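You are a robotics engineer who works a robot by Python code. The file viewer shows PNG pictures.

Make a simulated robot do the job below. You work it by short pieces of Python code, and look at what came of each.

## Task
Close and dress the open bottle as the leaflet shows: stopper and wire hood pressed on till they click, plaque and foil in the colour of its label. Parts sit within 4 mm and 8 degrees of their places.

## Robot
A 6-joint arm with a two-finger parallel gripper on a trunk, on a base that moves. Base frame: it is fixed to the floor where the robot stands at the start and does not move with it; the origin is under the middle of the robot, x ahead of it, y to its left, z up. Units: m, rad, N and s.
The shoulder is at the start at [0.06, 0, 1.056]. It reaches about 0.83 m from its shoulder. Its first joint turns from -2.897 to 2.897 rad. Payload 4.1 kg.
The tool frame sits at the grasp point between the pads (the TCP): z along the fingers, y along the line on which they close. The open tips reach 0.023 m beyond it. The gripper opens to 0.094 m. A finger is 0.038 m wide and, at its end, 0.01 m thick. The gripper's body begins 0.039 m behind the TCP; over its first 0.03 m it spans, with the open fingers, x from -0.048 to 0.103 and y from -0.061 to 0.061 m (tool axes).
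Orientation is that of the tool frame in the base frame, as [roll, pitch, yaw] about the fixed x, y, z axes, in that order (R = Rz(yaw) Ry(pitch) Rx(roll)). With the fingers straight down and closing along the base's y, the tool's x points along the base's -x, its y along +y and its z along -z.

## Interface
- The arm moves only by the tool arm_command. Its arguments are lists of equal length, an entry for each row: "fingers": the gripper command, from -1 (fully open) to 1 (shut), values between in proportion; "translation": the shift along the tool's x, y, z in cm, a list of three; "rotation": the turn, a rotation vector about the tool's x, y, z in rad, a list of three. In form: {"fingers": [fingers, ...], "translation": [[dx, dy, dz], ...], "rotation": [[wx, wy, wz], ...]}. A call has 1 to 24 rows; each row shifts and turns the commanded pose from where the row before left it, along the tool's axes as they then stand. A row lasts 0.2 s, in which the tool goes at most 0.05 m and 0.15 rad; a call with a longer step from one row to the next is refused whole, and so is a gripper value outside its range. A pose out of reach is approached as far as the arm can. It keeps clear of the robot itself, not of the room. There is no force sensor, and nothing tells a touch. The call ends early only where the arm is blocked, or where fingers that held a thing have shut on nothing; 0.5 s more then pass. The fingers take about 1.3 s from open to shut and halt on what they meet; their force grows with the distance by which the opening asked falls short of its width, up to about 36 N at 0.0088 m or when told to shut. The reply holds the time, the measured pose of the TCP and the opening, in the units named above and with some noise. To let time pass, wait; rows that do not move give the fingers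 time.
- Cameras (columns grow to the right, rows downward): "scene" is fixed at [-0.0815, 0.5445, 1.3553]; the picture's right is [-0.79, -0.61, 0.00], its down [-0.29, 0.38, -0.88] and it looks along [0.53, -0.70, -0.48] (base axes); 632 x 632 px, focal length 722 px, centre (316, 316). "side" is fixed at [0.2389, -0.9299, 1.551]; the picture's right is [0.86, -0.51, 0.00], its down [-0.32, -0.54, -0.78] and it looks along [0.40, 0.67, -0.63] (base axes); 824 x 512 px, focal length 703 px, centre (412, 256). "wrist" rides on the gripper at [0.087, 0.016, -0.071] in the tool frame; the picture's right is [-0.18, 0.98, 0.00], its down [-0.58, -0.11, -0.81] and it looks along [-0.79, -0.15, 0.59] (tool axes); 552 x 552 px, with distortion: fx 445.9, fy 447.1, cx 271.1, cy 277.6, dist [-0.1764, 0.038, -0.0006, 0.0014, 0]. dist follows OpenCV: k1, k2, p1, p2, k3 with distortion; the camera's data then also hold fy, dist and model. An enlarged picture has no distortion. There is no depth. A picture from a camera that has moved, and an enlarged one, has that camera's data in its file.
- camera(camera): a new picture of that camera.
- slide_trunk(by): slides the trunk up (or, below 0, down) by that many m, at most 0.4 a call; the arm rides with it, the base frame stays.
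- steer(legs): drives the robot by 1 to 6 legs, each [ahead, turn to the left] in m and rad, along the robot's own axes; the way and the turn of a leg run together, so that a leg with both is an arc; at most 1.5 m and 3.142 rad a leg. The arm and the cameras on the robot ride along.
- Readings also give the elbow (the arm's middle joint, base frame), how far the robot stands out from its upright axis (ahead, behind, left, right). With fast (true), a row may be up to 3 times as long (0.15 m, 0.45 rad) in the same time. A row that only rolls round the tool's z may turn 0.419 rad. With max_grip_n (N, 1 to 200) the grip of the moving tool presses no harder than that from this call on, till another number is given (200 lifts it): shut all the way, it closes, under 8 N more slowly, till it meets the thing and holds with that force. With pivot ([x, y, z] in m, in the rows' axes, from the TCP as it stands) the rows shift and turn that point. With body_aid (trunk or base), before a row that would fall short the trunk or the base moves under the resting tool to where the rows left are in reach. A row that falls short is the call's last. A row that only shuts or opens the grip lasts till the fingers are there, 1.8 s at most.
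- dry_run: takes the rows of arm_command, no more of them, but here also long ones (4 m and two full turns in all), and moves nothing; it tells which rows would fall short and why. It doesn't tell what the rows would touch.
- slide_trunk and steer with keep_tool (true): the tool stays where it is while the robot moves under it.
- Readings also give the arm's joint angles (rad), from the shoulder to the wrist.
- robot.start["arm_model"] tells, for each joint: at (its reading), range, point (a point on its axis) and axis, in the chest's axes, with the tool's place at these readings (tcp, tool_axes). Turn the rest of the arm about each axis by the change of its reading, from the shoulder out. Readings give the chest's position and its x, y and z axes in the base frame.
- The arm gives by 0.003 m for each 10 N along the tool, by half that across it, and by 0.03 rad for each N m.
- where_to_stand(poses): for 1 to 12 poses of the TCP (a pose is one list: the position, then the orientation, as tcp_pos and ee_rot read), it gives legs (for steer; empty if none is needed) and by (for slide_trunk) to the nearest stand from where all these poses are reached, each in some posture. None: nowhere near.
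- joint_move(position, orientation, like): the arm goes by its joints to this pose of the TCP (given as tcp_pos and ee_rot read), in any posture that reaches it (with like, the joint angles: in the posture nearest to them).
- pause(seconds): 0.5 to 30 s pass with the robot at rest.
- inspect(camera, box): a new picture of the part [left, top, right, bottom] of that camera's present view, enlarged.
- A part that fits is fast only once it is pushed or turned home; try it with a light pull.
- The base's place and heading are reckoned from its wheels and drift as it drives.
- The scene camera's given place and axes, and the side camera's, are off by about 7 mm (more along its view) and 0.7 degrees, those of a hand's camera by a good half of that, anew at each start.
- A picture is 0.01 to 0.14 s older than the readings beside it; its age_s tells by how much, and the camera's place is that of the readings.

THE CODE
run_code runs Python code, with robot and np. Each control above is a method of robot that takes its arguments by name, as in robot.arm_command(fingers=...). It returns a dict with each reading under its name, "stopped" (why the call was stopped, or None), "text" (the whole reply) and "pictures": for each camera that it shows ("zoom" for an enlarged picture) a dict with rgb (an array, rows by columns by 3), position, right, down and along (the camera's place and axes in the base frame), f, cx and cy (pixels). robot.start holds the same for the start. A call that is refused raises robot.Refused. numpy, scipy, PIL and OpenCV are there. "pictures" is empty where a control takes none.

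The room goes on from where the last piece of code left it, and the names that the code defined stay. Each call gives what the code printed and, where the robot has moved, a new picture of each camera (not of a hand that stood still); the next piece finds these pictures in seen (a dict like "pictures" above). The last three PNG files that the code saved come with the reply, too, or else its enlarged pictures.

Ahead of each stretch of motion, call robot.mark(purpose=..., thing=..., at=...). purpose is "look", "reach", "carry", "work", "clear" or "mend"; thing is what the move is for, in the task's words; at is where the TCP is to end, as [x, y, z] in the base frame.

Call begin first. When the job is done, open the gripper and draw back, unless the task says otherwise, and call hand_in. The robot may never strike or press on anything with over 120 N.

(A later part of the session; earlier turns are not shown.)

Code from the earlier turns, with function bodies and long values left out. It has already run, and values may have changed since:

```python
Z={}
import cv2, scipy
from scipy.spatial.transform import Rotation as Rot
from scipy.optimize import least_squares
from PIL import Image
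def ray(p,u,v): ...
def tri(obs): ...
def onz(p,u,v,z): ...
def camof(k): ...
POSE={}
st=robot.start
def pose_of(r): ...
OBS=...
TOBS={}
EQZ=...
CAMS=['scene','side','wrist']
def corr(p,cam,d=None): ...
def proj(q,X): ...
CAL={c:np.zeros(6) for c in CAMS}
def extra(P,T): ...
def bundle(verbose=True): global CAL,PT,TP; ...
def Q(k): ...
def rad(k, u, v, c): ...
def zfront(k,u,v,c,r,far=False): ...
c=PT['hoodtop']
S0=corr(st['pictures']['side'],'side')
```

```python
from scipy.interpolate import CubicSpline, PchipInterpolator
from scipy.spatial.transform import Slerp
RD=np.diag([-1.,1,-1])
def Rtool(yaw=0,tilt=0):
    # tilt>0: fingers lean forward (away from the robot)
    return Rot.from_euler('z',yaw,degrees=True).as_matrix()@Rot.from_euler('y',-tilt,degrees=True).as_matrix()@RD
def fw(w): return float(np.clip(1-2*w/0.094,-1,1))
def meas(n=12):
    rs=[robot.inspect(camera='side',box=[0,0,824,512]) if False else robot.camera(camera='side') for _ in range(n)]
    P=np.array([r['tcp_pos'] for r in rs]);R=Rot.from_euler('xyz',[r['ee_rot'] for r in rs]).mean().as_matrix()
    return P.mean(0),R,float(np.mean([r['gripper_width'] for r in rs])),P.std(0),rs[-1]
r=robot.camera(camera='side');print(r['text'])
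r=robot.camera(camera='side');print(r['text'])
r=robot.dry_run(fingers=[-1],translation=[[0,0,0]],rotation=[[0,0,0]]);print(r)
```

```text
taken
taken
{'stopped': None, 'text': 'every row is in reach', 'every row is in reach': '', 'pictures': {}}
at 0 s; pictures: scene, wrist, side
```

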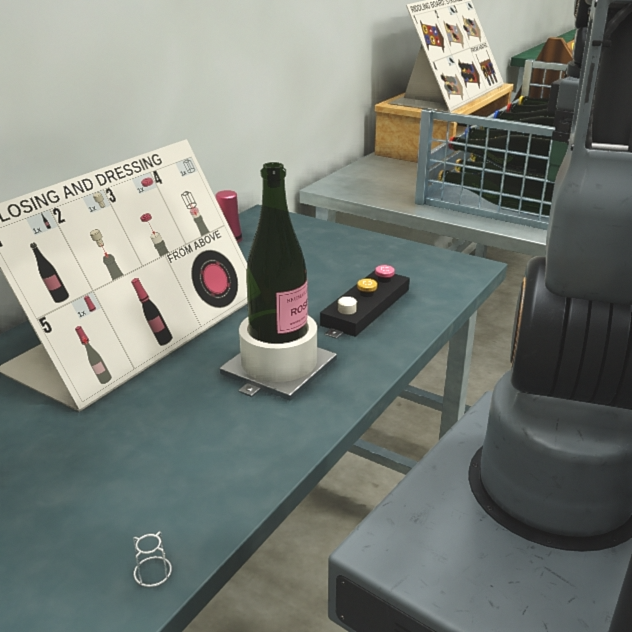

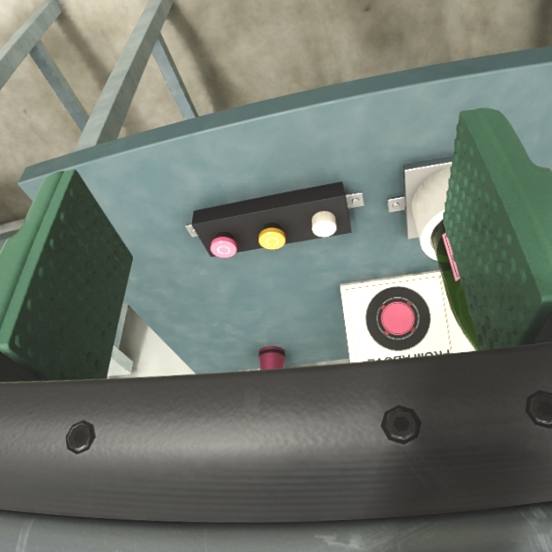

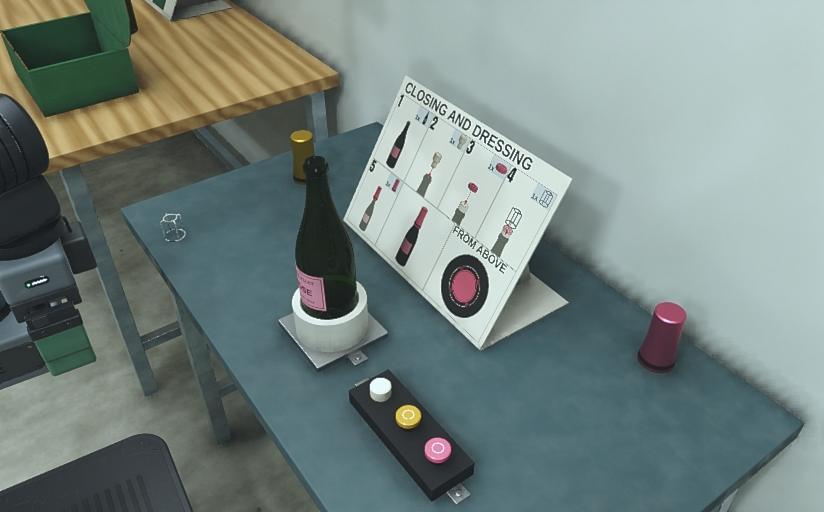

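```python
AM=st['arm_model']
def fk(q,chest=None,axes=None,pts=False):
    R=np.eye(3);t=np.zeros(3);J=[]
    for i in range(7):
        a=np.array(AM['axis'][i]);p=np.array(AM['point'][i]);J.append(R@p+t)
        if np.linalg.norm(a)<0.5: continue
        Ri=Rot.from_rotvec(a/np.linalg.norm(a)*(q[i]-AM['at'][i])).as_matrix()
        t=t+R@(p-Ri@p);R=R@Ri
    A=np.eye(3) if axes is None else np.array(axes).T
    c=np.array([0,0,1.0556]) if chest is None else np.array(chest)
    if pts: return [c+A@j for j in J]
    return c+A@(R@np.array(AM['tcp'])+t),A@R@np.array(AM['tool_axes']).T
CMD={'p':np.array([0.1946,-0.3468,1.0951]),'R':RD.copy(),'f':-1.0}
def plan(wps,R=None,f=None,n=None,vmax=0.045,fspan=(0.1,0.8),rspan=(0,1),ease=True,start=None):
    S=CMD if start is None else start
    P=np.array([S['p']]+[np.array(w,float) for w in wps])
    # rounded polyline (corner cutting)
    for _ in range(5):
        if len(P)<3: break
        N=[P[0]]
        for i in range(len(P)-1):
            a,b=P[i],P[i+1]
            if i>0:N.append(0.75*a+0.25*b)
            if i<len(P)-2:N.append(0.25*a+0.75*b)
        P=np.array(N+[P[-1]])
    L=np.r_[0,np.cumsum(np.linalg.norm(np.diff(P,axis=0),axis=1))]
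    R1=S['R'] if R is None else R
    ang=Rot.from_matrix(S['R'].T@R1).as_rotvec()
    def prof(n):
        k=np.arange(n)+0.5
        v=np.minimum(1,np.minimum(k,n-k)/2.5) if ease else np.ones(n)
        return np.cumsum(v)/v.sum()
    if n is None:
        n=2
        while np.diff(np.r_[0,prof(n)]).max()*max(L[-1]/vmax,np.linalg.norm(ang)/(rspan[1]-rspan[0])/0.14)>1: n+=1
    s=prof(n);out=[]
    f1=S['f'] if f is None else f
    for si in s:
        p=np.array([np.interp(si*L[-1],L,P[:,j]) for j in range(3)]) if L[-1]>1e-9 else P[-1]
        a=np.clip((si-rspan[0])/(rspan[1]-rspan[0]),0,1);b=np.clip((si-fspan[0])/(fspan[1]-fspan[0]),0,1)
        out.append({'p':p,'R':S['R']@Rot.from_rotvec(ang*a).as_matrix(),'f':S['f']+(f1-S['f'])*b})
    return out
def rows(path,S=None):
    S=CMD if S is None else S;F=[];T=[];W=[]
    for e in path:
        F.append(float(e['f']));T.append([float(x) for x in S['R'].T@(e['p']-S['p'])*100]);W.append([float(x) for x in Rot.from_matrix(S['R'].T@e['R']).as_rotvec()]);S=e
    return dict(fingers=F,translation=T,rotation=W)
LOG=[]
def report(r):
    global LAST
    LAST=r;LOG.append((dict(CMD),{k:v for k,v in r.items() if k!='pictures'}))
    p,R,w=pose_of(r);pf,Rf=fk(r['joint angles'],r['chest position'],r['chest axes'])
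    print('t',r['time'],'stopped',r['stopped'],'cmd',CMD['p'],'meas-cmd mm',np.round((p-CMD['p'])*1000,1),'fk-cmd',np.round((pf-CMD['p'])*1000,1),'rot err deg',np.round(np.degrees(Rot.from_matrix(R@CMD['R'].T).as_rotvec()),2),'w',w,'chest',r['chest position'])
def run(path,**kw):
    global CMD
    r=robot.arm_command(**rows(path),**kw)
    CMD=dict(path[-1]);report(r)
    if r['stopped']: print(r['text'])
    return r
def snap(key,box):
    cam=camof(key);Z[key]=robot.inspect(camera=cam,box=[int(round(b)) for b in box])['pictures']['zoom'];POSE[key]=pose_of(LAST);return Z[key]
def snapat(key,X,size=110):
    cam=camof(key)
    base=st['pictures'][cam] if cam!='wrist' else robot.camera(camera='wrist')['pictures']['wrist']
    u,v=proj(corr(base,cam),X);H,W=base['rgb'].shape[:2];w=size*W/H if cam=='side' else size;h=size
    u=np.clip(u,w/2,W-w/2);v=np.clip(v,h/2,H-h/2)
    return snap(key,[u-w/2,v-h/2,u+w/2,v+h/2])
LAST=st
s=PT['stopper']
path=plan([[s[0]-0.02,s[1],0.95],[s[0],s[1],0.835]],f=fw(0.056))
print(len(path),robot.dry_run(**rows(path))['text'])
f_=PT['foil'];m=PT['mouth']
def eul(R): return list(Rot.from_matrix(R).as_euler('xyz'))
for tilt in (0,30,45,60,90):
    print(tilt,robot.where_to_stand(poses=[[f_[0],f_[1],0.825]+eul(Rtool(-30,tilt)),[m[0],m[1],1.19]+eul(Rtool(-20,tilt)),[m[0],m[1],1.07]+eul(Rtool(-20,tilt))])['text'])
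```

```text
13 every row is in reach
0 legs: [[0.0, -0.895], [0.4802, 0.0], [0.0, 1.157]]
by: 0.0
30 legs: [[0.0, -0.895], [0.4802, 0.0], [0.0, 1.157]]
by: 0.0
45 legs: [[0.0, -0.895], [0.4802, 0.0], [0.0, 0.895]]
by: 0.1
60 legs: [[0.0, -0.895], [0.4802, 0.0], [0.0, 0.895]]
by: 0.1
solution.py:74: UserWarning: Gimbal lock detected. Setting third angle to zero since it is not possible to uniquely determine all angles.
90 legs: [[0.0, -0.464], [0.3354, 0.0], [0.0, 0.464]]
by: -0.3
at 0 s; pictures: scene, wrist, side
```

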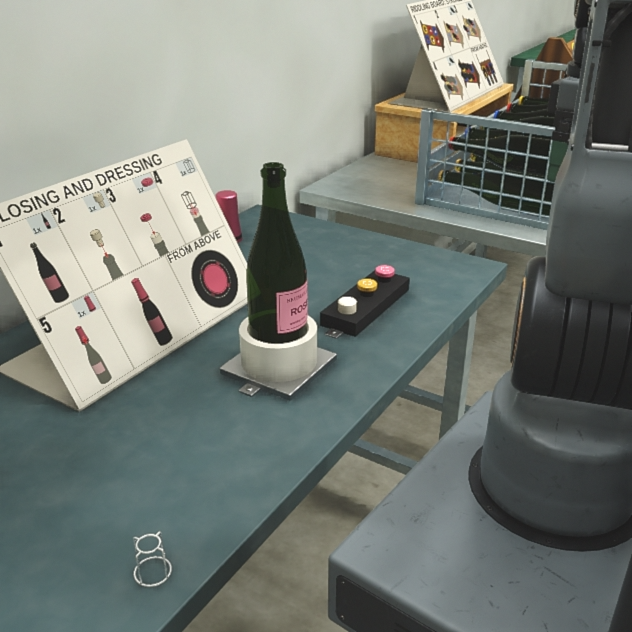

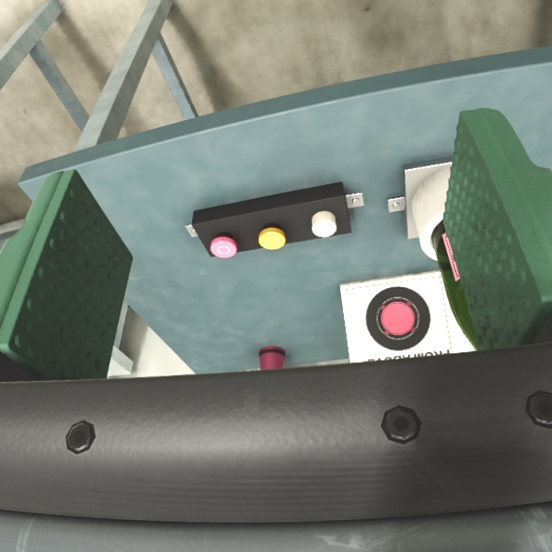

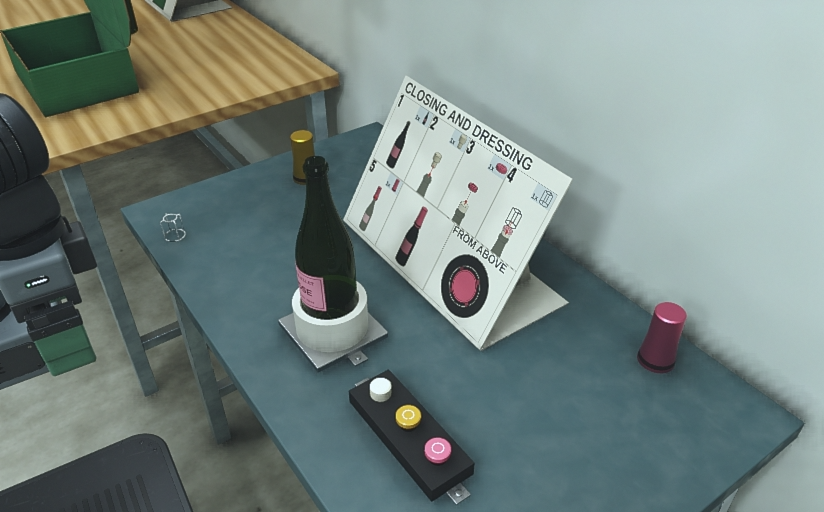

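```python
robot.mark(purpose='reach',thing='stopper',at=[float(s[0]),float(s[1]),0.793])
r=run(path)
snapat('sc_h1',CMD['p']+[0,0,-0.015],110)
snapat('si_h1',CMD['p']+[0,-0.01,-0.01],100)
snap('w1_a',[130,0,430,300])
```

```text
t 3.0 stopped None cmd [ 0.5309 -0.338   0.835 ] meas-cmd mm [0.6 0.6 0. ] fk-cmd [ 0.   0.2 -0.1] rot err deg [-0.09 -0.06 -0.09] w 0.0561 chest [-0.0003, -0.0002, 1.0554]
at 3 s; pictures: scene, wrist, side, 040_zoom.png, 041_zoom.png, 042_zoom.png
```

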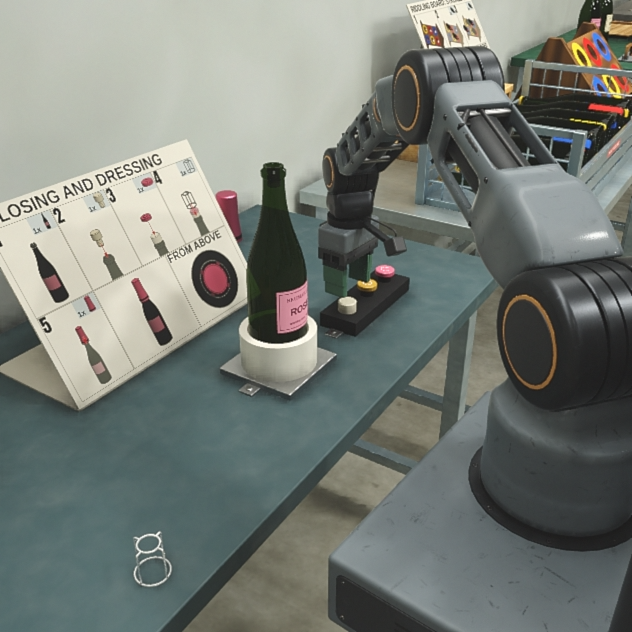

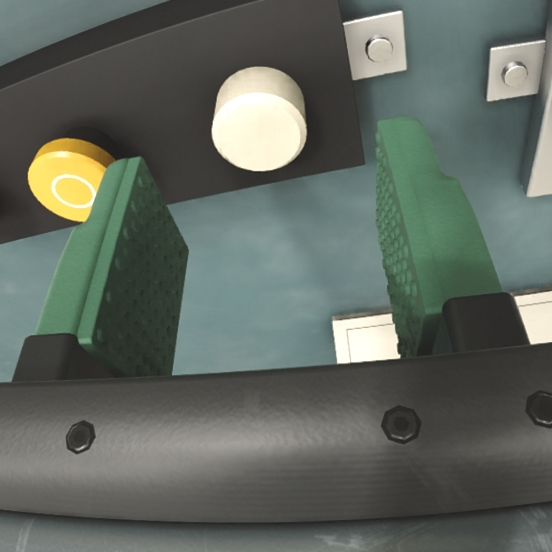

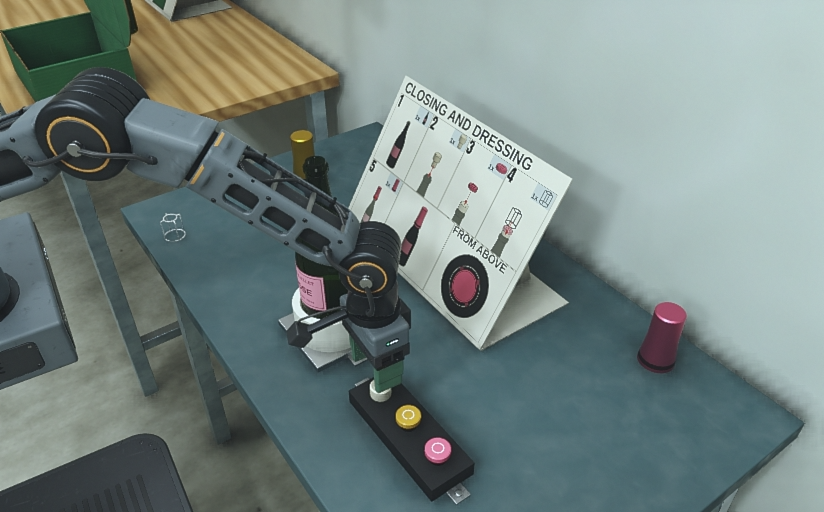

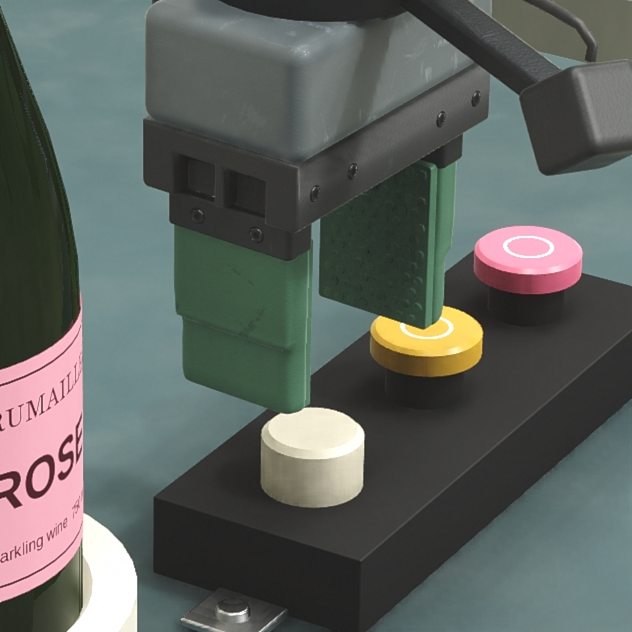

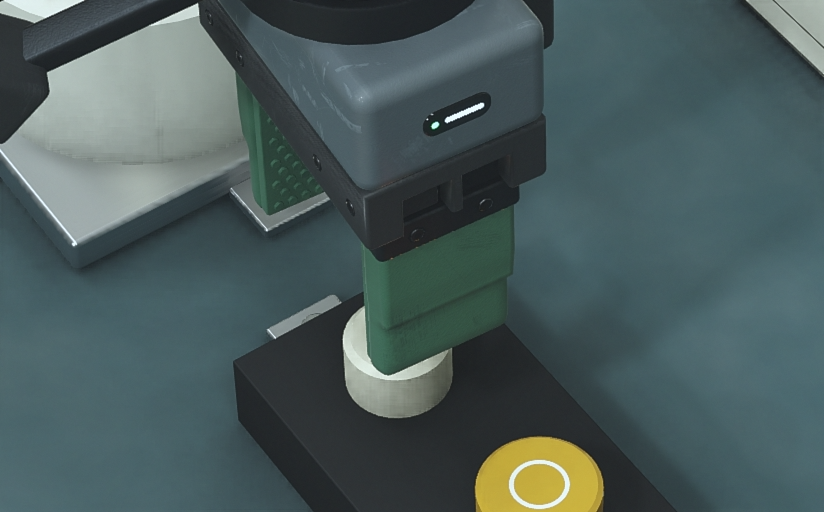

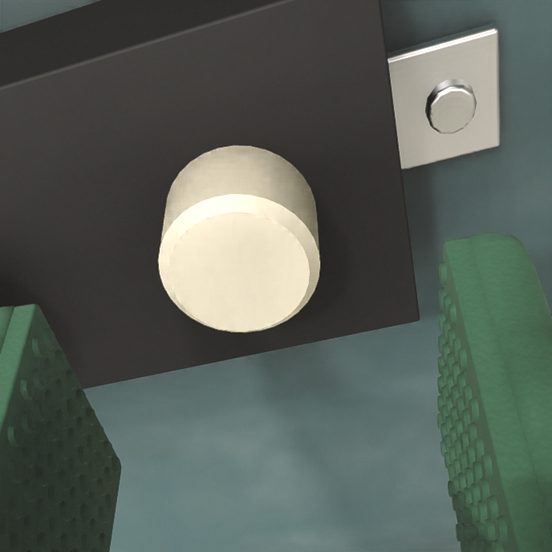

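```python
def pose_of(r):
    p,R=fk(r['joint angles'],r['chest position'],r['chest axes']);return p+np.array([0.0003,0.0002,0.0002]),R,r['gripper_width']
for k in POSE: POSE[k]=pose_of(LAST if k in('sc_h1','si_h1','w1_a') else st)
for k,rr in (('w0_tray',st),('w1_a',LAST)):
    p=Z[k];Rc=np.stack([p['right'],p['down'],p['along']],1)
    for t,R in (POSE[k][:2],(np.array(rr['tcp_pos']),Rot.from_euler('xyz',rr['ee_rot']).as_matrix())):
        print(k,R.T@(p['position']-t),Rot.from_matrix(R.T@Rc).as_rotvec())
snap('w1_b',[330,0,552,222]);snap('w1_c',[0,110,150,260]);snap('w1_d',[310,290,480,460])
```

```text
w0_tray [ 0.085   0.0171 -0.0712] [-0.6771 -0.8155  1.6104]
w0_tray [ 0.0843  0.0167 -0.0712] [-0.6765 -0.8141  1.6092]
w1_a [ 0.0869  0.0178 -0.0708] [-0.6775 -0.8159  1.6105]
w1_a [ 0.0872  0.0176 -0.0709] [-0.6758 -0.8159  1.6099]
at 3 s; pictures: 044_zoom.png, 045_zoom.png, 046_zoom.png
```

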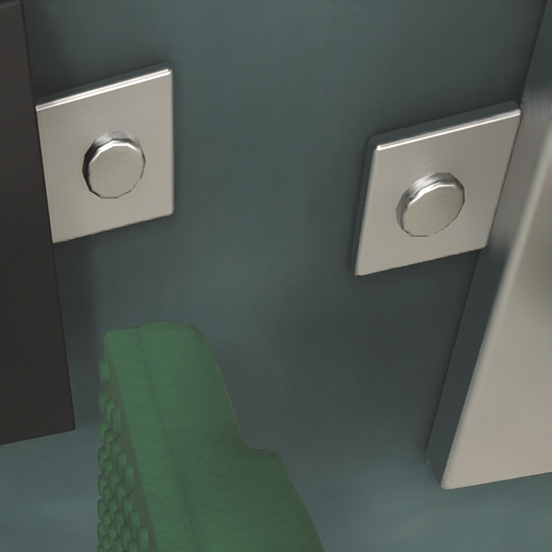

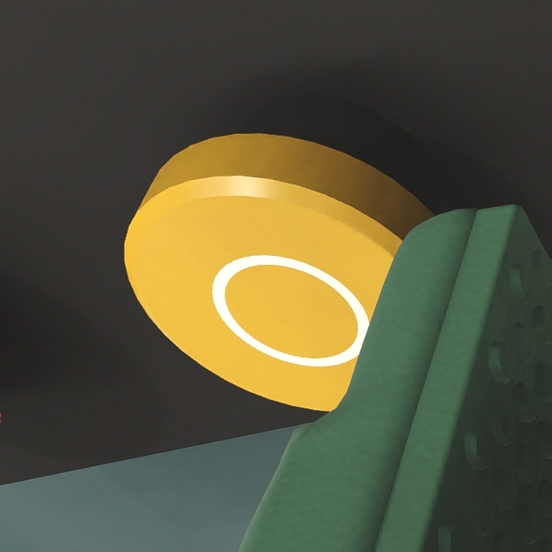

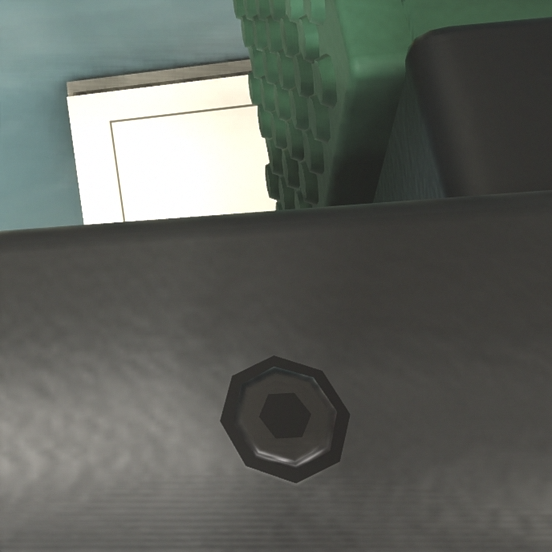

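```python
for k in ('w1_a','w1_b','w1_c','w1_d'): print(Z[k]['position'])
print(seen['wrist']['position'],LAST['pictures'].keys(),LAST['text'])
OBS['stopper']+=[('w1_a',240.5,271.5)]
OBS['screwTL']+=[('w1_a',453,110),('w1_b',115.5,170)]
OBS['screwPR']+=[('w1_b',433,210)]
OBS['tBL']+=[('w1_a',419,320),('w1_b',75,429)]
OBS['pBR']+=[('w1_b',442,490)]
OBS['gold']+=[('w1_c',291,311)]
OBS['lBR']+=[('w1_d',110.5,121)]
OBS['tFL']=[o for o in OBS['tFL'] if o[0]!='w0_tray']
Z['w1_raw']=seen['wrist'];POSE['w1_raw']=pose_of(LAST)
TOBS={
'b+':(0,[('sc_h1',315,193),('si_h1',209,19),('w1_raw',545,409)],np.array([0.025,0.045,-0.047])),
'a+':(0,[('sc_h1',353,171),('si_h1',240,59),('w1_d',285,415)],np.array([0.025,0.025,-0.047])),
'a-':(0,[('sc_h1',441,119),('si_h1',316,162),('w1_raw',80,436)],np.array([0.025,-0.025,-0.047])),
'b-':(0,[('sc_h1',477,98.5),('si_h1',349,206)],np.array([0.025,-0.045,-0.047])),
'f++':(1,[('sc_h1',257,235)],np.array([0.01,0.018,-0.033])),
'f-+':(1,[('sc_h1',198,215.5)],np.array([-0.01,0.018,-0.033])),
'f+-':(-1,[('si_h1',417,235),('si_grip',225,273)],np.array([0.01,-0.018,-0.033])),
'f--':(-1,[('si_h1',486,203.5),('si_grip',353,229)],np.array([-0.01,-0.018,-0.033])),
'led':(0,[('si_h1',435,125),('si_grip',146.5,26)],np.array([0.008,-0.052,-0.07])),
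}
def extra(P,T):
    my=np.array([1,-1,1]);mx=np.array([-1,1,1])
    r=[T['b+']-T['b-']*my,T['a+']-T['a-']*my,(T['a+']-T['b+'])*[1,0,1],T['f++']-T['f-+']*mx,T['f++']-T['f+-']*my,T['f++']-T['f--']*mx*my]
    return np.concatenate(r)/0.0001
ORIG={k:dict(Z[k]) for k in Z}
MR=Rot.from_rotvec([-0.6773,-0.8157,1.6104]).as_matrix();MP=np.array([0.087,0.016,-0.071])
def usefk(on):
    for k in Z:
        if camof(k)=='wrist':
            ORIG.setdefault(k,dict(Z[k]))
            Z[k]=dict(ORIG[k])
            if on:
                t,R,w=POSE[k];Z[k]['position']=t+R@MP;Z[k]['right'],Z[k]['down'],Z[k]['along']=(R@MR).T
usefk(False);bundle()
usefk(True);bundle()
```

```text
[ 0.4443 -0.3195  0.9058]
[ 0.4443 -0.3195  0.9058]
[ 0.4443 -0.3195  0.9058]
[ 0.4443 -0.3195  0.9058]
[ 0.4443 -0.3195  0.9058] dict_keys([]) time: 3.0
tcp_pos: [0.5315, -0.3374, 0.835]
ee_rot: [-3.14, 0.001, 3.14]
gripper_width: 0.0561
joint angles: [0.621, 1.037, 0.0, 1.171, -0.003, 0.932, -0.618]
elbow: [0.2921, -0.1668, 1.1846]
joints allow a turn about the tool's z of: [3.491, -2.269]
trunk travel left (down, up): [-0.486, 0.104]
robot x, y, heading: [0.0013, 0.0013, -0.001]
stands out: [0.587, 0.255, 0.274, 0.391]
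chest position: [-0.0003, -0.0002, 1.0554]
chest axes: [[1.0, 0.0, 0.0], [0.0, 1.0, 0.0], [0.0, 0.0, 1.0]]
  big tFL w0_base [-0.2777 -0.5514]
  big tFR w0_tray [-0.5378  0.3447]
  big tFLb w0_tray [-0.6196 -0.5549]
  big pBR w0_base [ 0.6394 -0.1414]
cost 15.02764532629561 145
scene [-0.9468  0.1315  0.0463] [-4.2457 -8.0348 10.3959]
side [ 0.101  -0.0326  0.3534] [-0.3987 -0.5903 -1.8874]
wrist [-0.0535  0.0302 -0.2297] [-1.1077 -0.3479  7.7365]
stopper [ 0.5335 -0.3417  0.7836] [0.6 0.3 2.4]
gold [ 0.539  -0.4093  0.7883] [0.6 0.3 2.4]
pink [ 0.5445 -0.475   0.7883] [0.6 0.4 2.4]
hoodtop [0.3924 0.2162 0.7829] [1.4 1.  2.4]
hoodbot [0.3923 0.2164 0.7416] [1.5 1.  2.4]
mouth [ 0.5391 -0.1686  1.06  ] [0.6 0.5 2.3]
foil [ 0.9404 -0.4829  0.8419] [1.3 0.9 2.6]
tFL [ 0.496  -0.3129  0.766 ] [0.6 0.4 2.4]
tBL [ 0.5653 -0.3072  0.7659] [0.7 0.3 2.4]
tFR [ 0.5127 -0.5115  0.7662] [0.6 0.4 2.4]
tBR [ 0.5819 -0.5058  0.766 ] [0.7 0.5 2.4]
tFLb [ 0.4959 -0.313   0.7407] [0.7 0.3 2.4]
tFRb [ 0.5125 -0.5118  0.7407] [0.7 0.4 2.4]
screwTL [ 0.5293 -0.2977  0.7466] [0.7 0.4 2.4]
screwPR [ 0.5452 -0.2452  0.7469] [0.9 0.8 2.6]
pFL [ 0.4698 -0.1104  0.7512] [0.9 0.5 2.4]
pFR [ 0.4807 -0.2383  0.7516] [0.7 0.4 2.4]
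pBR [ 0.6083 -0.2271  0.7515] [0.9 0.5 2.4]
lBR [ 0.7187 -0.32    0.7514] [0.9 0.5 2.5]
lTR [ 0.8496 -0.3111  0.9785] [1.  0.8 2.4]
lT4 [ 0.8428 -0.212   0.9785] [1.  0.8 2.4]
lBL [0.6908 0.0804 0.7515] [1.3 0.9 2.5]
lML [0.7559 0.085  0.8644] [1.2 1.  2.4]
tabFR [ 0.4159 -0.7273  0.7402] [1.  1.4 2.5]
b+ [ 0.0268  0.0391 -0.0492] [0.5 0.3 2.3]
a+ [ 0.0268  0.0215 -0.0492] [0.5 0.3 2.3]
a- [ 0.0268 -0.0215 -0.0492] [0.5 0.3 2.3]
b- [ 0.0268 -0.0391 -0.0492] [0.5 0.3 2.3]
f++ [ 0.0101  0.0146 -0.0329] [0.2 0.8 2.4]
f-+ [-0.0101  0.0146 -0.0329] [0.2 0.9 2.4]
f+- [ 0.0101 -0.0146 -0.0329] [0.2 0.8 2.4]
f-- [-0.0101 -0.0146 -0.0329] [0.2 0.8 2.4]
led [ 0.0065 -0.0479 -0.0753] [0.5 1.4 2.6]
  big tFLb w0_tray [-0.625  -0.4038]
  big pBR w1_b [ 0.6129 -0.2447]
cost 14.843911820197336 145
scene [-0.9177  0.1862  0.1033] [-5.8095 -7.8276  9.2053]
side [0.1426 0.0118 0.3746] [-0.6178 -0.3288 -3.1021]
wrist [-0.224  -0.0365 -0.2042] [ 0.8185 -0.5066  7.7288]
stopper [ 0.5339 -0.3418  0.7838] [0.6 0.3 2.4]
gold [ 0.5394 -0.4095  0.7886] [0.6 0.3 2.4]
pink [ 0.5448 -0.4753  0.7885] [0.6 0.4 2.4]
hoodtop [0.3933 0.2171 0.7831] [1.4 1.  2.4]
hoodbot [0.3932 0.2173 0.7418] [1.5 1.  2.4]
mouth [ 0.5397 -0.1685  1.0605] [0.6 0.5 2.3]
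foil [ 0.941  -0.4836  0.8425] [1.3 0.9 2.6]
tFL [ 0.4964 -0.3129  0.7662] [0.6 0.4 2.4]
tBL [ 0.5659 -0.3072  0.7661] [0.7 0.3 2.4]
tFR [ 0.5129 -0.5118  0.7664] [0.6 0.4 2.4]
tBR [ 0.5822 -0.5061  0.7662] [0.7 0.5 2.4]
tFLb [ 0.4964 -0.313   0.7409] [0.7 0.3 2.4]
tFRb [ 0.5128 -0.5121  0.7409] [0.7 0.4 2.4]
screwTL [ 0.5299 -0.2977  0.7467] [0.7 0.4 2.4]
screwPR [ 0.5459 -0.2452  0.7471] [0.9 0.8 2.6]
pFL [ 0.4705 -0.1101  0.7514] [0.9 0.5 2.4]
pFR [ 0.4812 -0.2382  0.7517] [0.7 0.4 2.4]
pBR [ 0.609  -0.2271  0.7517] [0.9 0.5 2.4]
lBR [ 0.7194 -0.3203  0.752 ] [0.9 0.5 2.5]
lTR [ 0.8503 -0.3115  0.9791] [1.  0.8 2.4]
lT4 [ 0.8436 -0.2122  0.9791] [1.  0.8 2.4]
lBL [0.6918 0.0807 0.7519] [1.3 0.9 2.5]
lML [0.757  0.0852 0.865 ] [1.2 1.  2.4]
tabFR [ 0.4158 -0.7279  0.7402] [1.  1.4 2.5]
b+ [ 0.0264  0.0392 -0.0494] [0.5 0.3 2.3]
a+ [ 0.0264  0.0215 -0.0494] [0.5 0.3 2.3]
a- [ 0.0264 -0.0215 -0.0494] [0.5 0.3 2.3]
b- [ 0.0264 -0.0392 -0.0494] [0.5 0.3 2.3]
f++ [ 0.0101  0.0152 -0.0338] [0.2 0.9 2.4]
f-+ [-0.0101  0.0152 -0.0338] [0.2 0.9 2.4]
f+- [ 0.0101 -0.0152 -0.0338] [0.2 0.9 2.4]
f-- [-0.0101 -0.0152 -0.0338] [0.2 0.9 2.4]
led [ 0.0065 -0.0488 -0.0764] [0.5 1.4 2.6]
at 3 s; pictures: none, as the robot has not moved
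```

```python
def circ(c,r,z=None,R=np.eye(3),n=72):
    a=np.linspace(0,2*np.pi,n+1);c=np.array([c[0],c[1],c[2] if z is None else z]);return c+(np.stack([np.cos(a),np.sin(a),0*a],1)*r)@R.T
def fingers_model(k):
    t,R,w=POSE[k];L=[]
    for s_ in (1,-1):
        y=s_*w/2;y2=s_*(w/2+0.01)
        L.append(t+np.array([[0.019,y,-0.02],[0.019,y,0.023],[-0.019,y,0.023],[-0.019,y,-0.02]])@R.T)
        L.append(t+np.array([[0.019,y,0.023],[0.019,y2,0.023],[-0.019,y2,0.023],[-0.019,y,0.023]])@R.T)
    return L
def overlay(k,lines,name=None,gain=1.0,scale=1):
    im=np.clip(Z[k]['rgb'].astype(float)*gain,0,255).astype(np.uint8).copy();q=Q(k)
    if scale!=1: im=cv2.resize(im,None,fx=scale,fy=scale,interpolation=cv2.INTER_CUBIC)
    for L in lines:
        uv=proj(q,L)*scale-0.5;cv2.polylines(im,[np.round(uv*16).astype(np.int32)],False,(255,40,40),1,cv2.LINE_AA,4)
    Image.fromarray(im).save((name or 'ov_'+k)+'.png')
for k in ('sc_h1','si_h1','w1_raw'):
    overlay(k,fingers_model(k)+[circ(PT['stopper'],0.0152,PT['tFL'][2])],scale=2 if k!='si_h1' else 1.5)
```

```text
at 3 s; pictures: ov_sc_h1.png, ov_si_h1.png, ov_w1_raw.png
```

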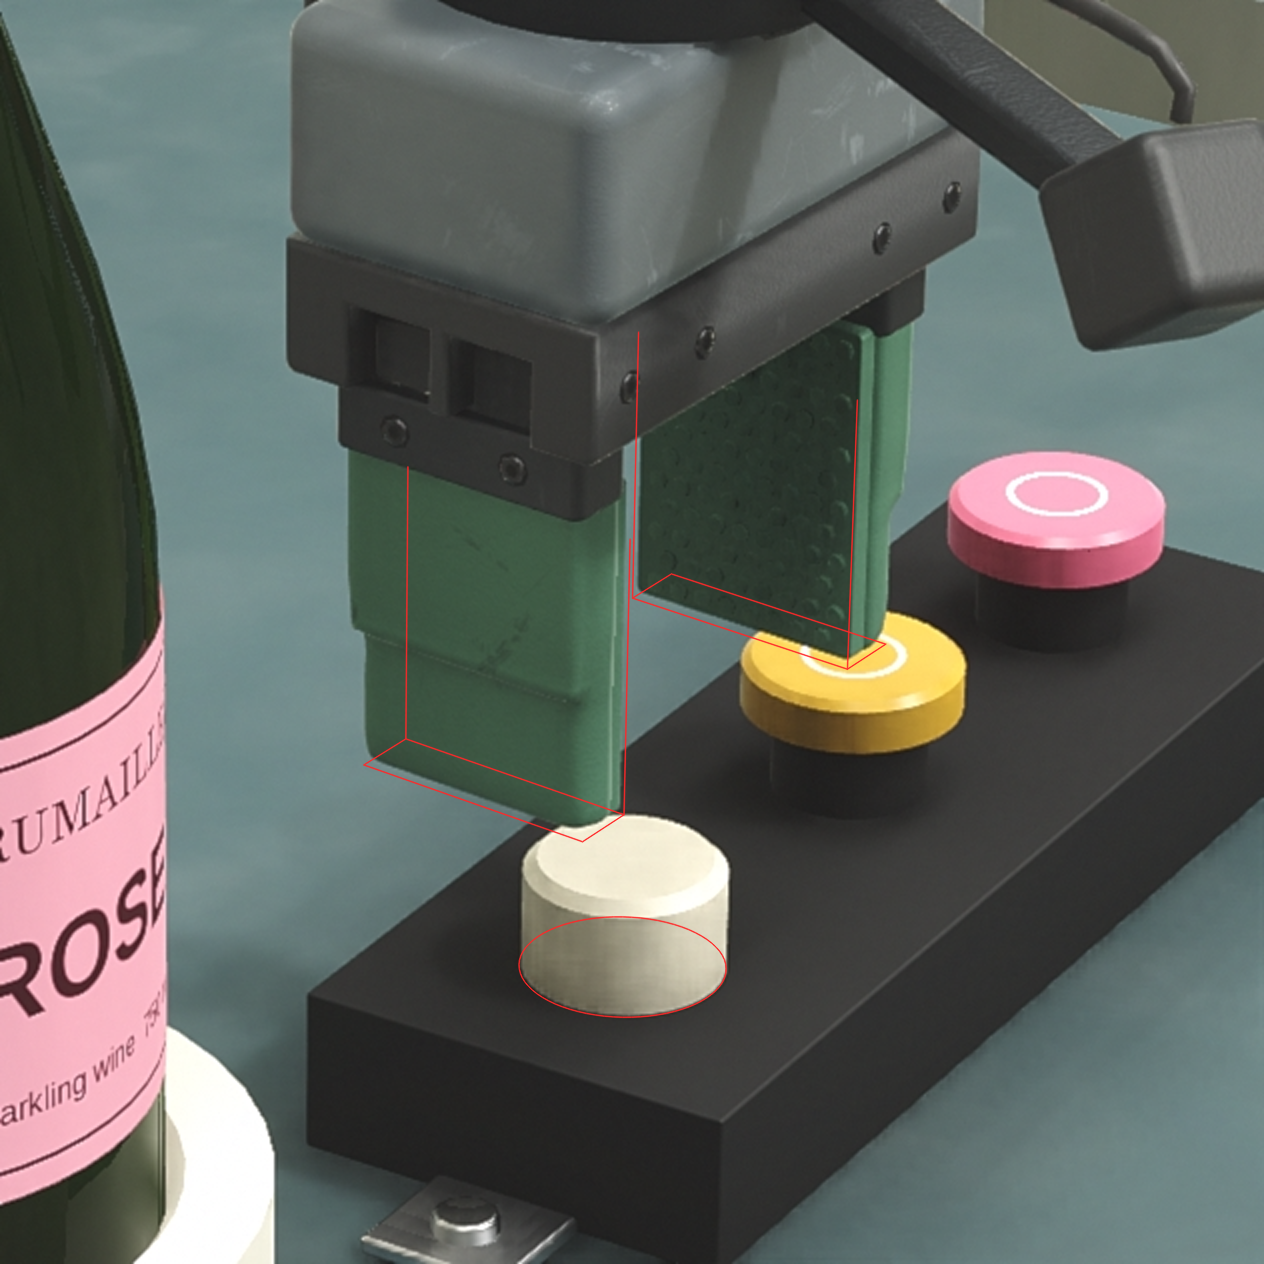

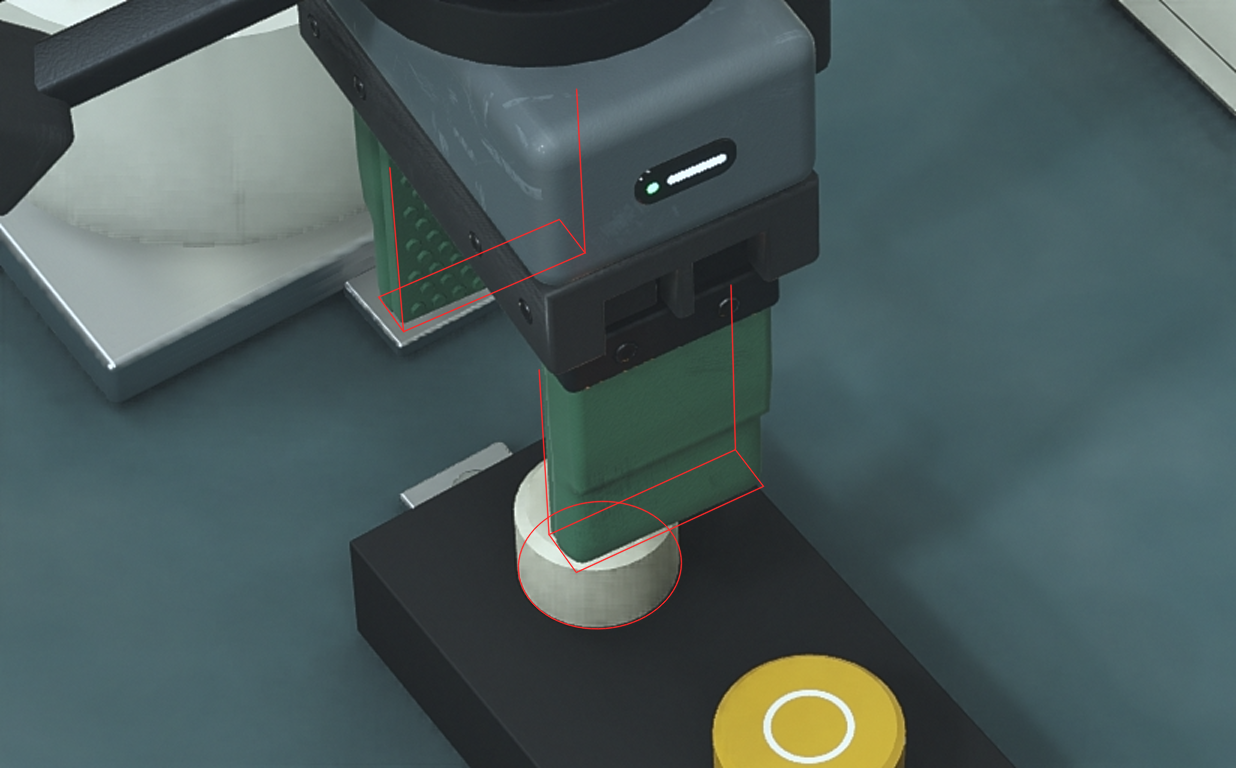

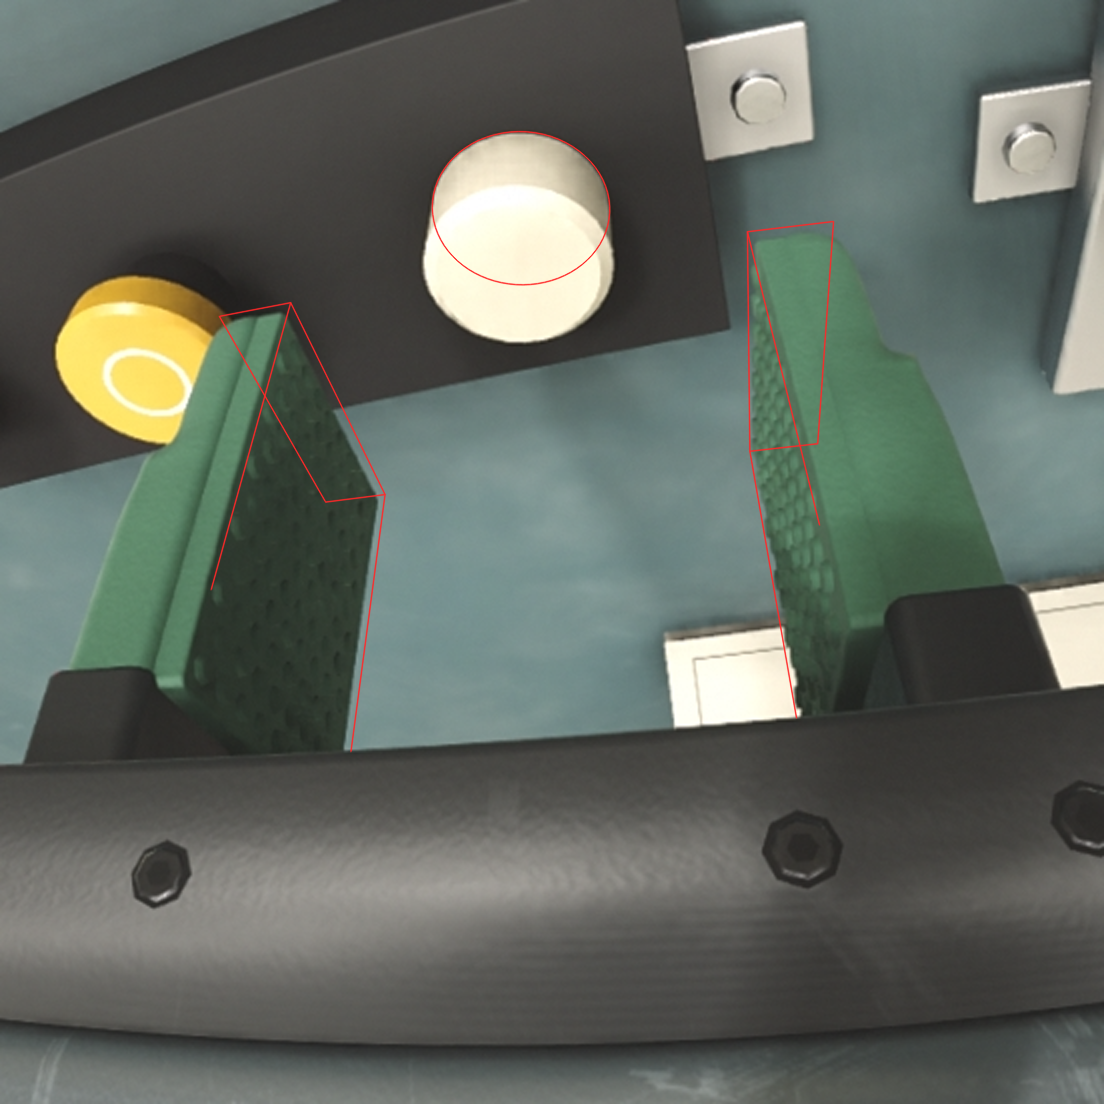

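```python
_extra=extra
def extra(P,T): return np.r_[_extra(P,T),(T['a+'][2]+0.049)/0.0002]
bundle(False);s=PT['stopper'];print(s,PT['tFL'],PT['mouth'])
zg=PT['tFL'][2]+0.026
robot.mark(purpose='reach',thing='stopper',at=[float(s[0]),float(s[1]),float(zg)])
path=plan([[s[0],s[1],0.815],[s[0],s[1],zg]],n=5)
path+=[dict(path[-1]),dict(path[-1],f=1.0)]
r=run(path)
snapat('sc_g1',CMD['p']+[0,0,-0.0],110)
snapat('si_g1',CMD['p']+[0,-0.01,0.01],100)
snap('w2_a',[130,100,430,400])
```

```text
cost 14.860347030118724 146
scene [-0.9199  0.1849  0.1018] [-5.7893 -7.5015  9.3588]
side [0.1421 0.0109 0.3745] [-0.5926 -0.0163 -2.869 ]
wrist [-0.2236 -0.0366 -0.2047] [ 0.8201 -0.8403  7.9811]
[ 0.5339 -0.3418  0.7834] [ 0.4964 -0.3129  0.7658] [ 0.5397 -0.1685  1.0601]
t 5.3 stopped None cmd [ 0.5339 -0.3418  0.7918] meas-cmd mm [-0.4  1.1 -0.2] fk-cmd [-0.7  0.9 -0.4] rot err deg [-0.16  0.   -0.01] w 0.0286 chest [-0.0003, -0.0002, 1.0554]
at 5 s; pictures: scene, wrist, side, 048_zoom.png, 049_zoom.png, 050_zoom.png
```

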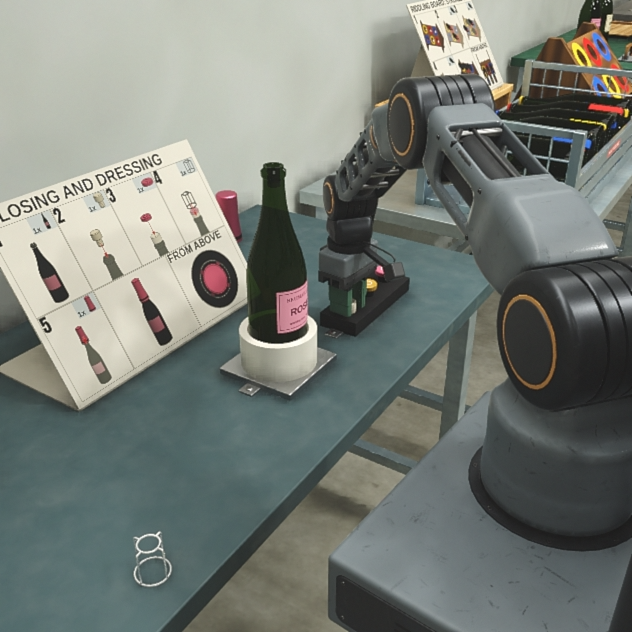

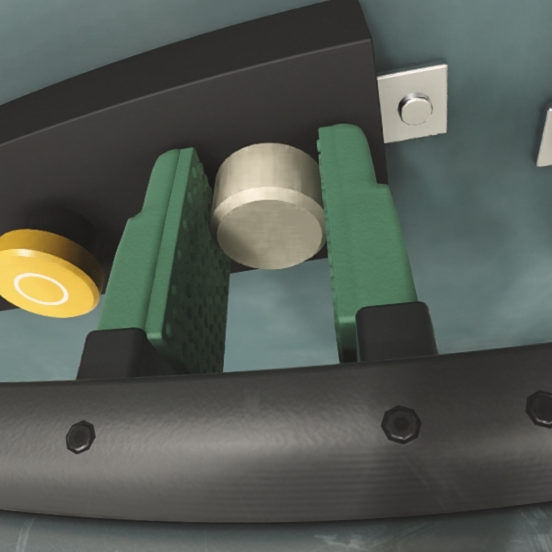

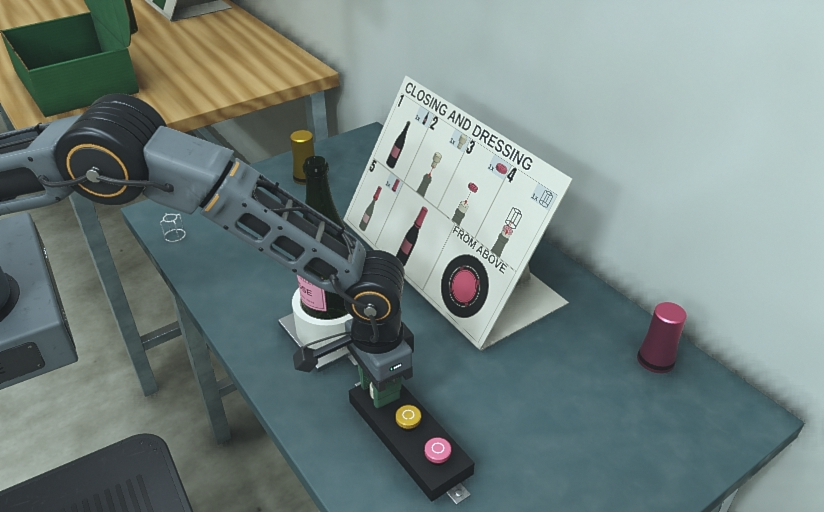

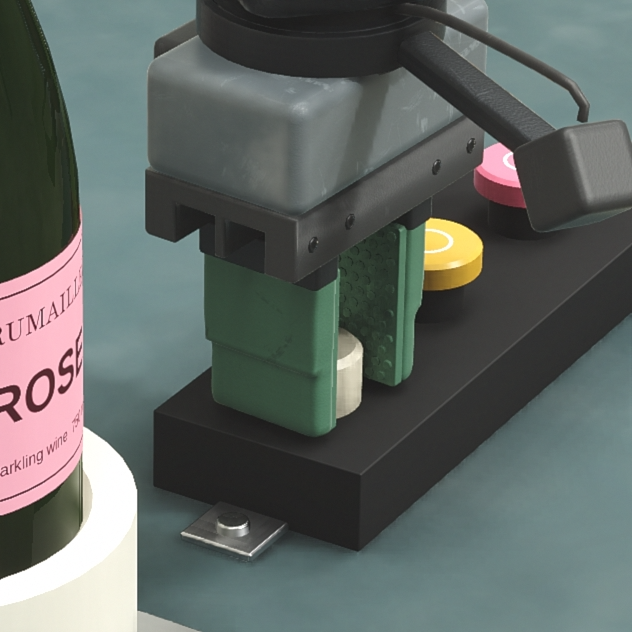

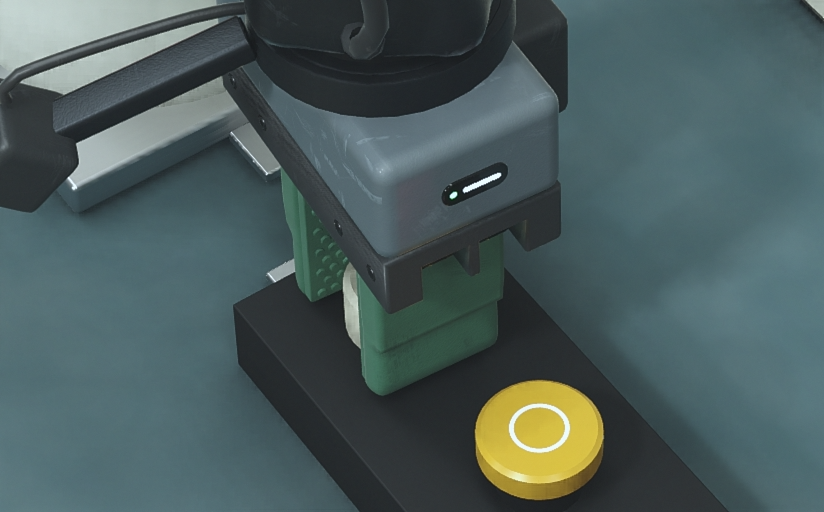

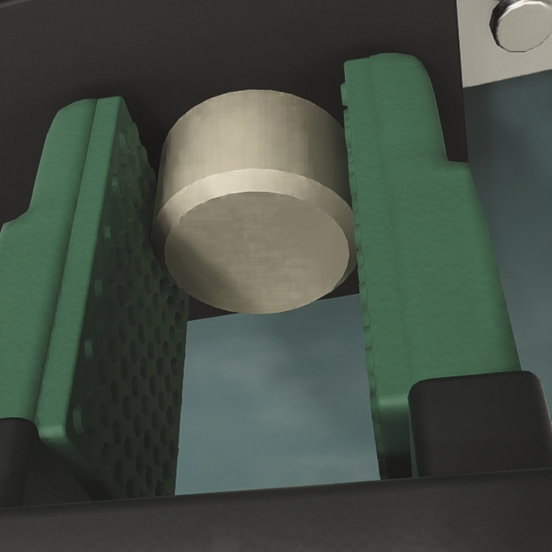

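```python
m=PT['mouth']
robot.mark(purpose='carry',thing='stopper',at=[float(m[0]),float(m[1]),1.121])
p1=[dict(CMD,p=np.array([s[0],s[1],zg+d])) for d in (0.004,0.013,0.028,0.05,0.085)]
p2=plan([[s[0],s[1],1.05],[s[0],s[1]+0.03,1.14],[m[0],m[1]-0.01,1.15],[m[0],m[1],1.121]],start=p1[-1],n=14)
# keep the speed through the join
def replan(wps,start,n,tail=3,**kw):
    d=plan(wps,start=start,n=400,ease=False,**kw);k=np.arange(n)+0.5;v=np.minimum(1,(n-k)/tail);s_=np.cumsum(v)/v.sum()
    return [d[min(399,int(round(x*400))-1)] for x in s_]
p2=replan([[s[0],s[1],1.05],[s[0],s[1]+0.03,1.14],[m[0],m[1]-0.01,1.15],[m[0],m[1],1.121]],p1[-1],12)
path=p1+p2
print(np.array([e['p'] for e in path]));print(robot.dry_run(**rows(path))['text'])
r=run(path)
snapat('sc_m1',CMD['p']+[0,0,-0.015],110)
snapat('si_m1',CMD['p']+[0,-0.01,-0.01],120)
snap('w3_a',[130,0,430,300])
```

```text
[[ 0.5339 -0.3418  0.7958]
 [ 0.5339 -0.3418  0.8048]
 [ 0.5339 -0.3418  0.8198]
 [ 0.5339 -0.3418  0.8418]
 [ 0.5339 -0.3418  0.8768]
 [ 0.5339 -0.3418  0.9158]
 [ 0.5339 -0.3417  0.9549]
 [ 0.5339 -0.341   0.994 ]
 [ 0.5339 -0.3387  1.033 ]
 [ 0.5339 -0.333   1.0716]
 [ 0.534  -0.3201  1.1093]
 [ 0.535  -0.2908  1.1343]
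 [ 0.5365 -0.2532  1.1442]
 [ 0.5381 -0.2142  1.1463]
 [ 0.5394 -0.1819  1.1419]
 [ 0.5397 -0.1705  1.1268]
 [ 0.5397 -0.1685  1.121 ]]
every row is in reach
t 9.2 stopped None cmd [ 0.5397 -0.1685  1.121 ] meas-cmd mm [-0.8 -0.7 -1. ] fk-cmd [-1.1 -0.9 -1.2] rot err deg [-0.09  0.06 -0.1 ] w 0.0286 chest [-0.0003, -0.0002, 1.0554]
at 9 s; pictures: scene, wrist, side, 054_zoom.png, 055_zoom.png, 056_zoom.png
```

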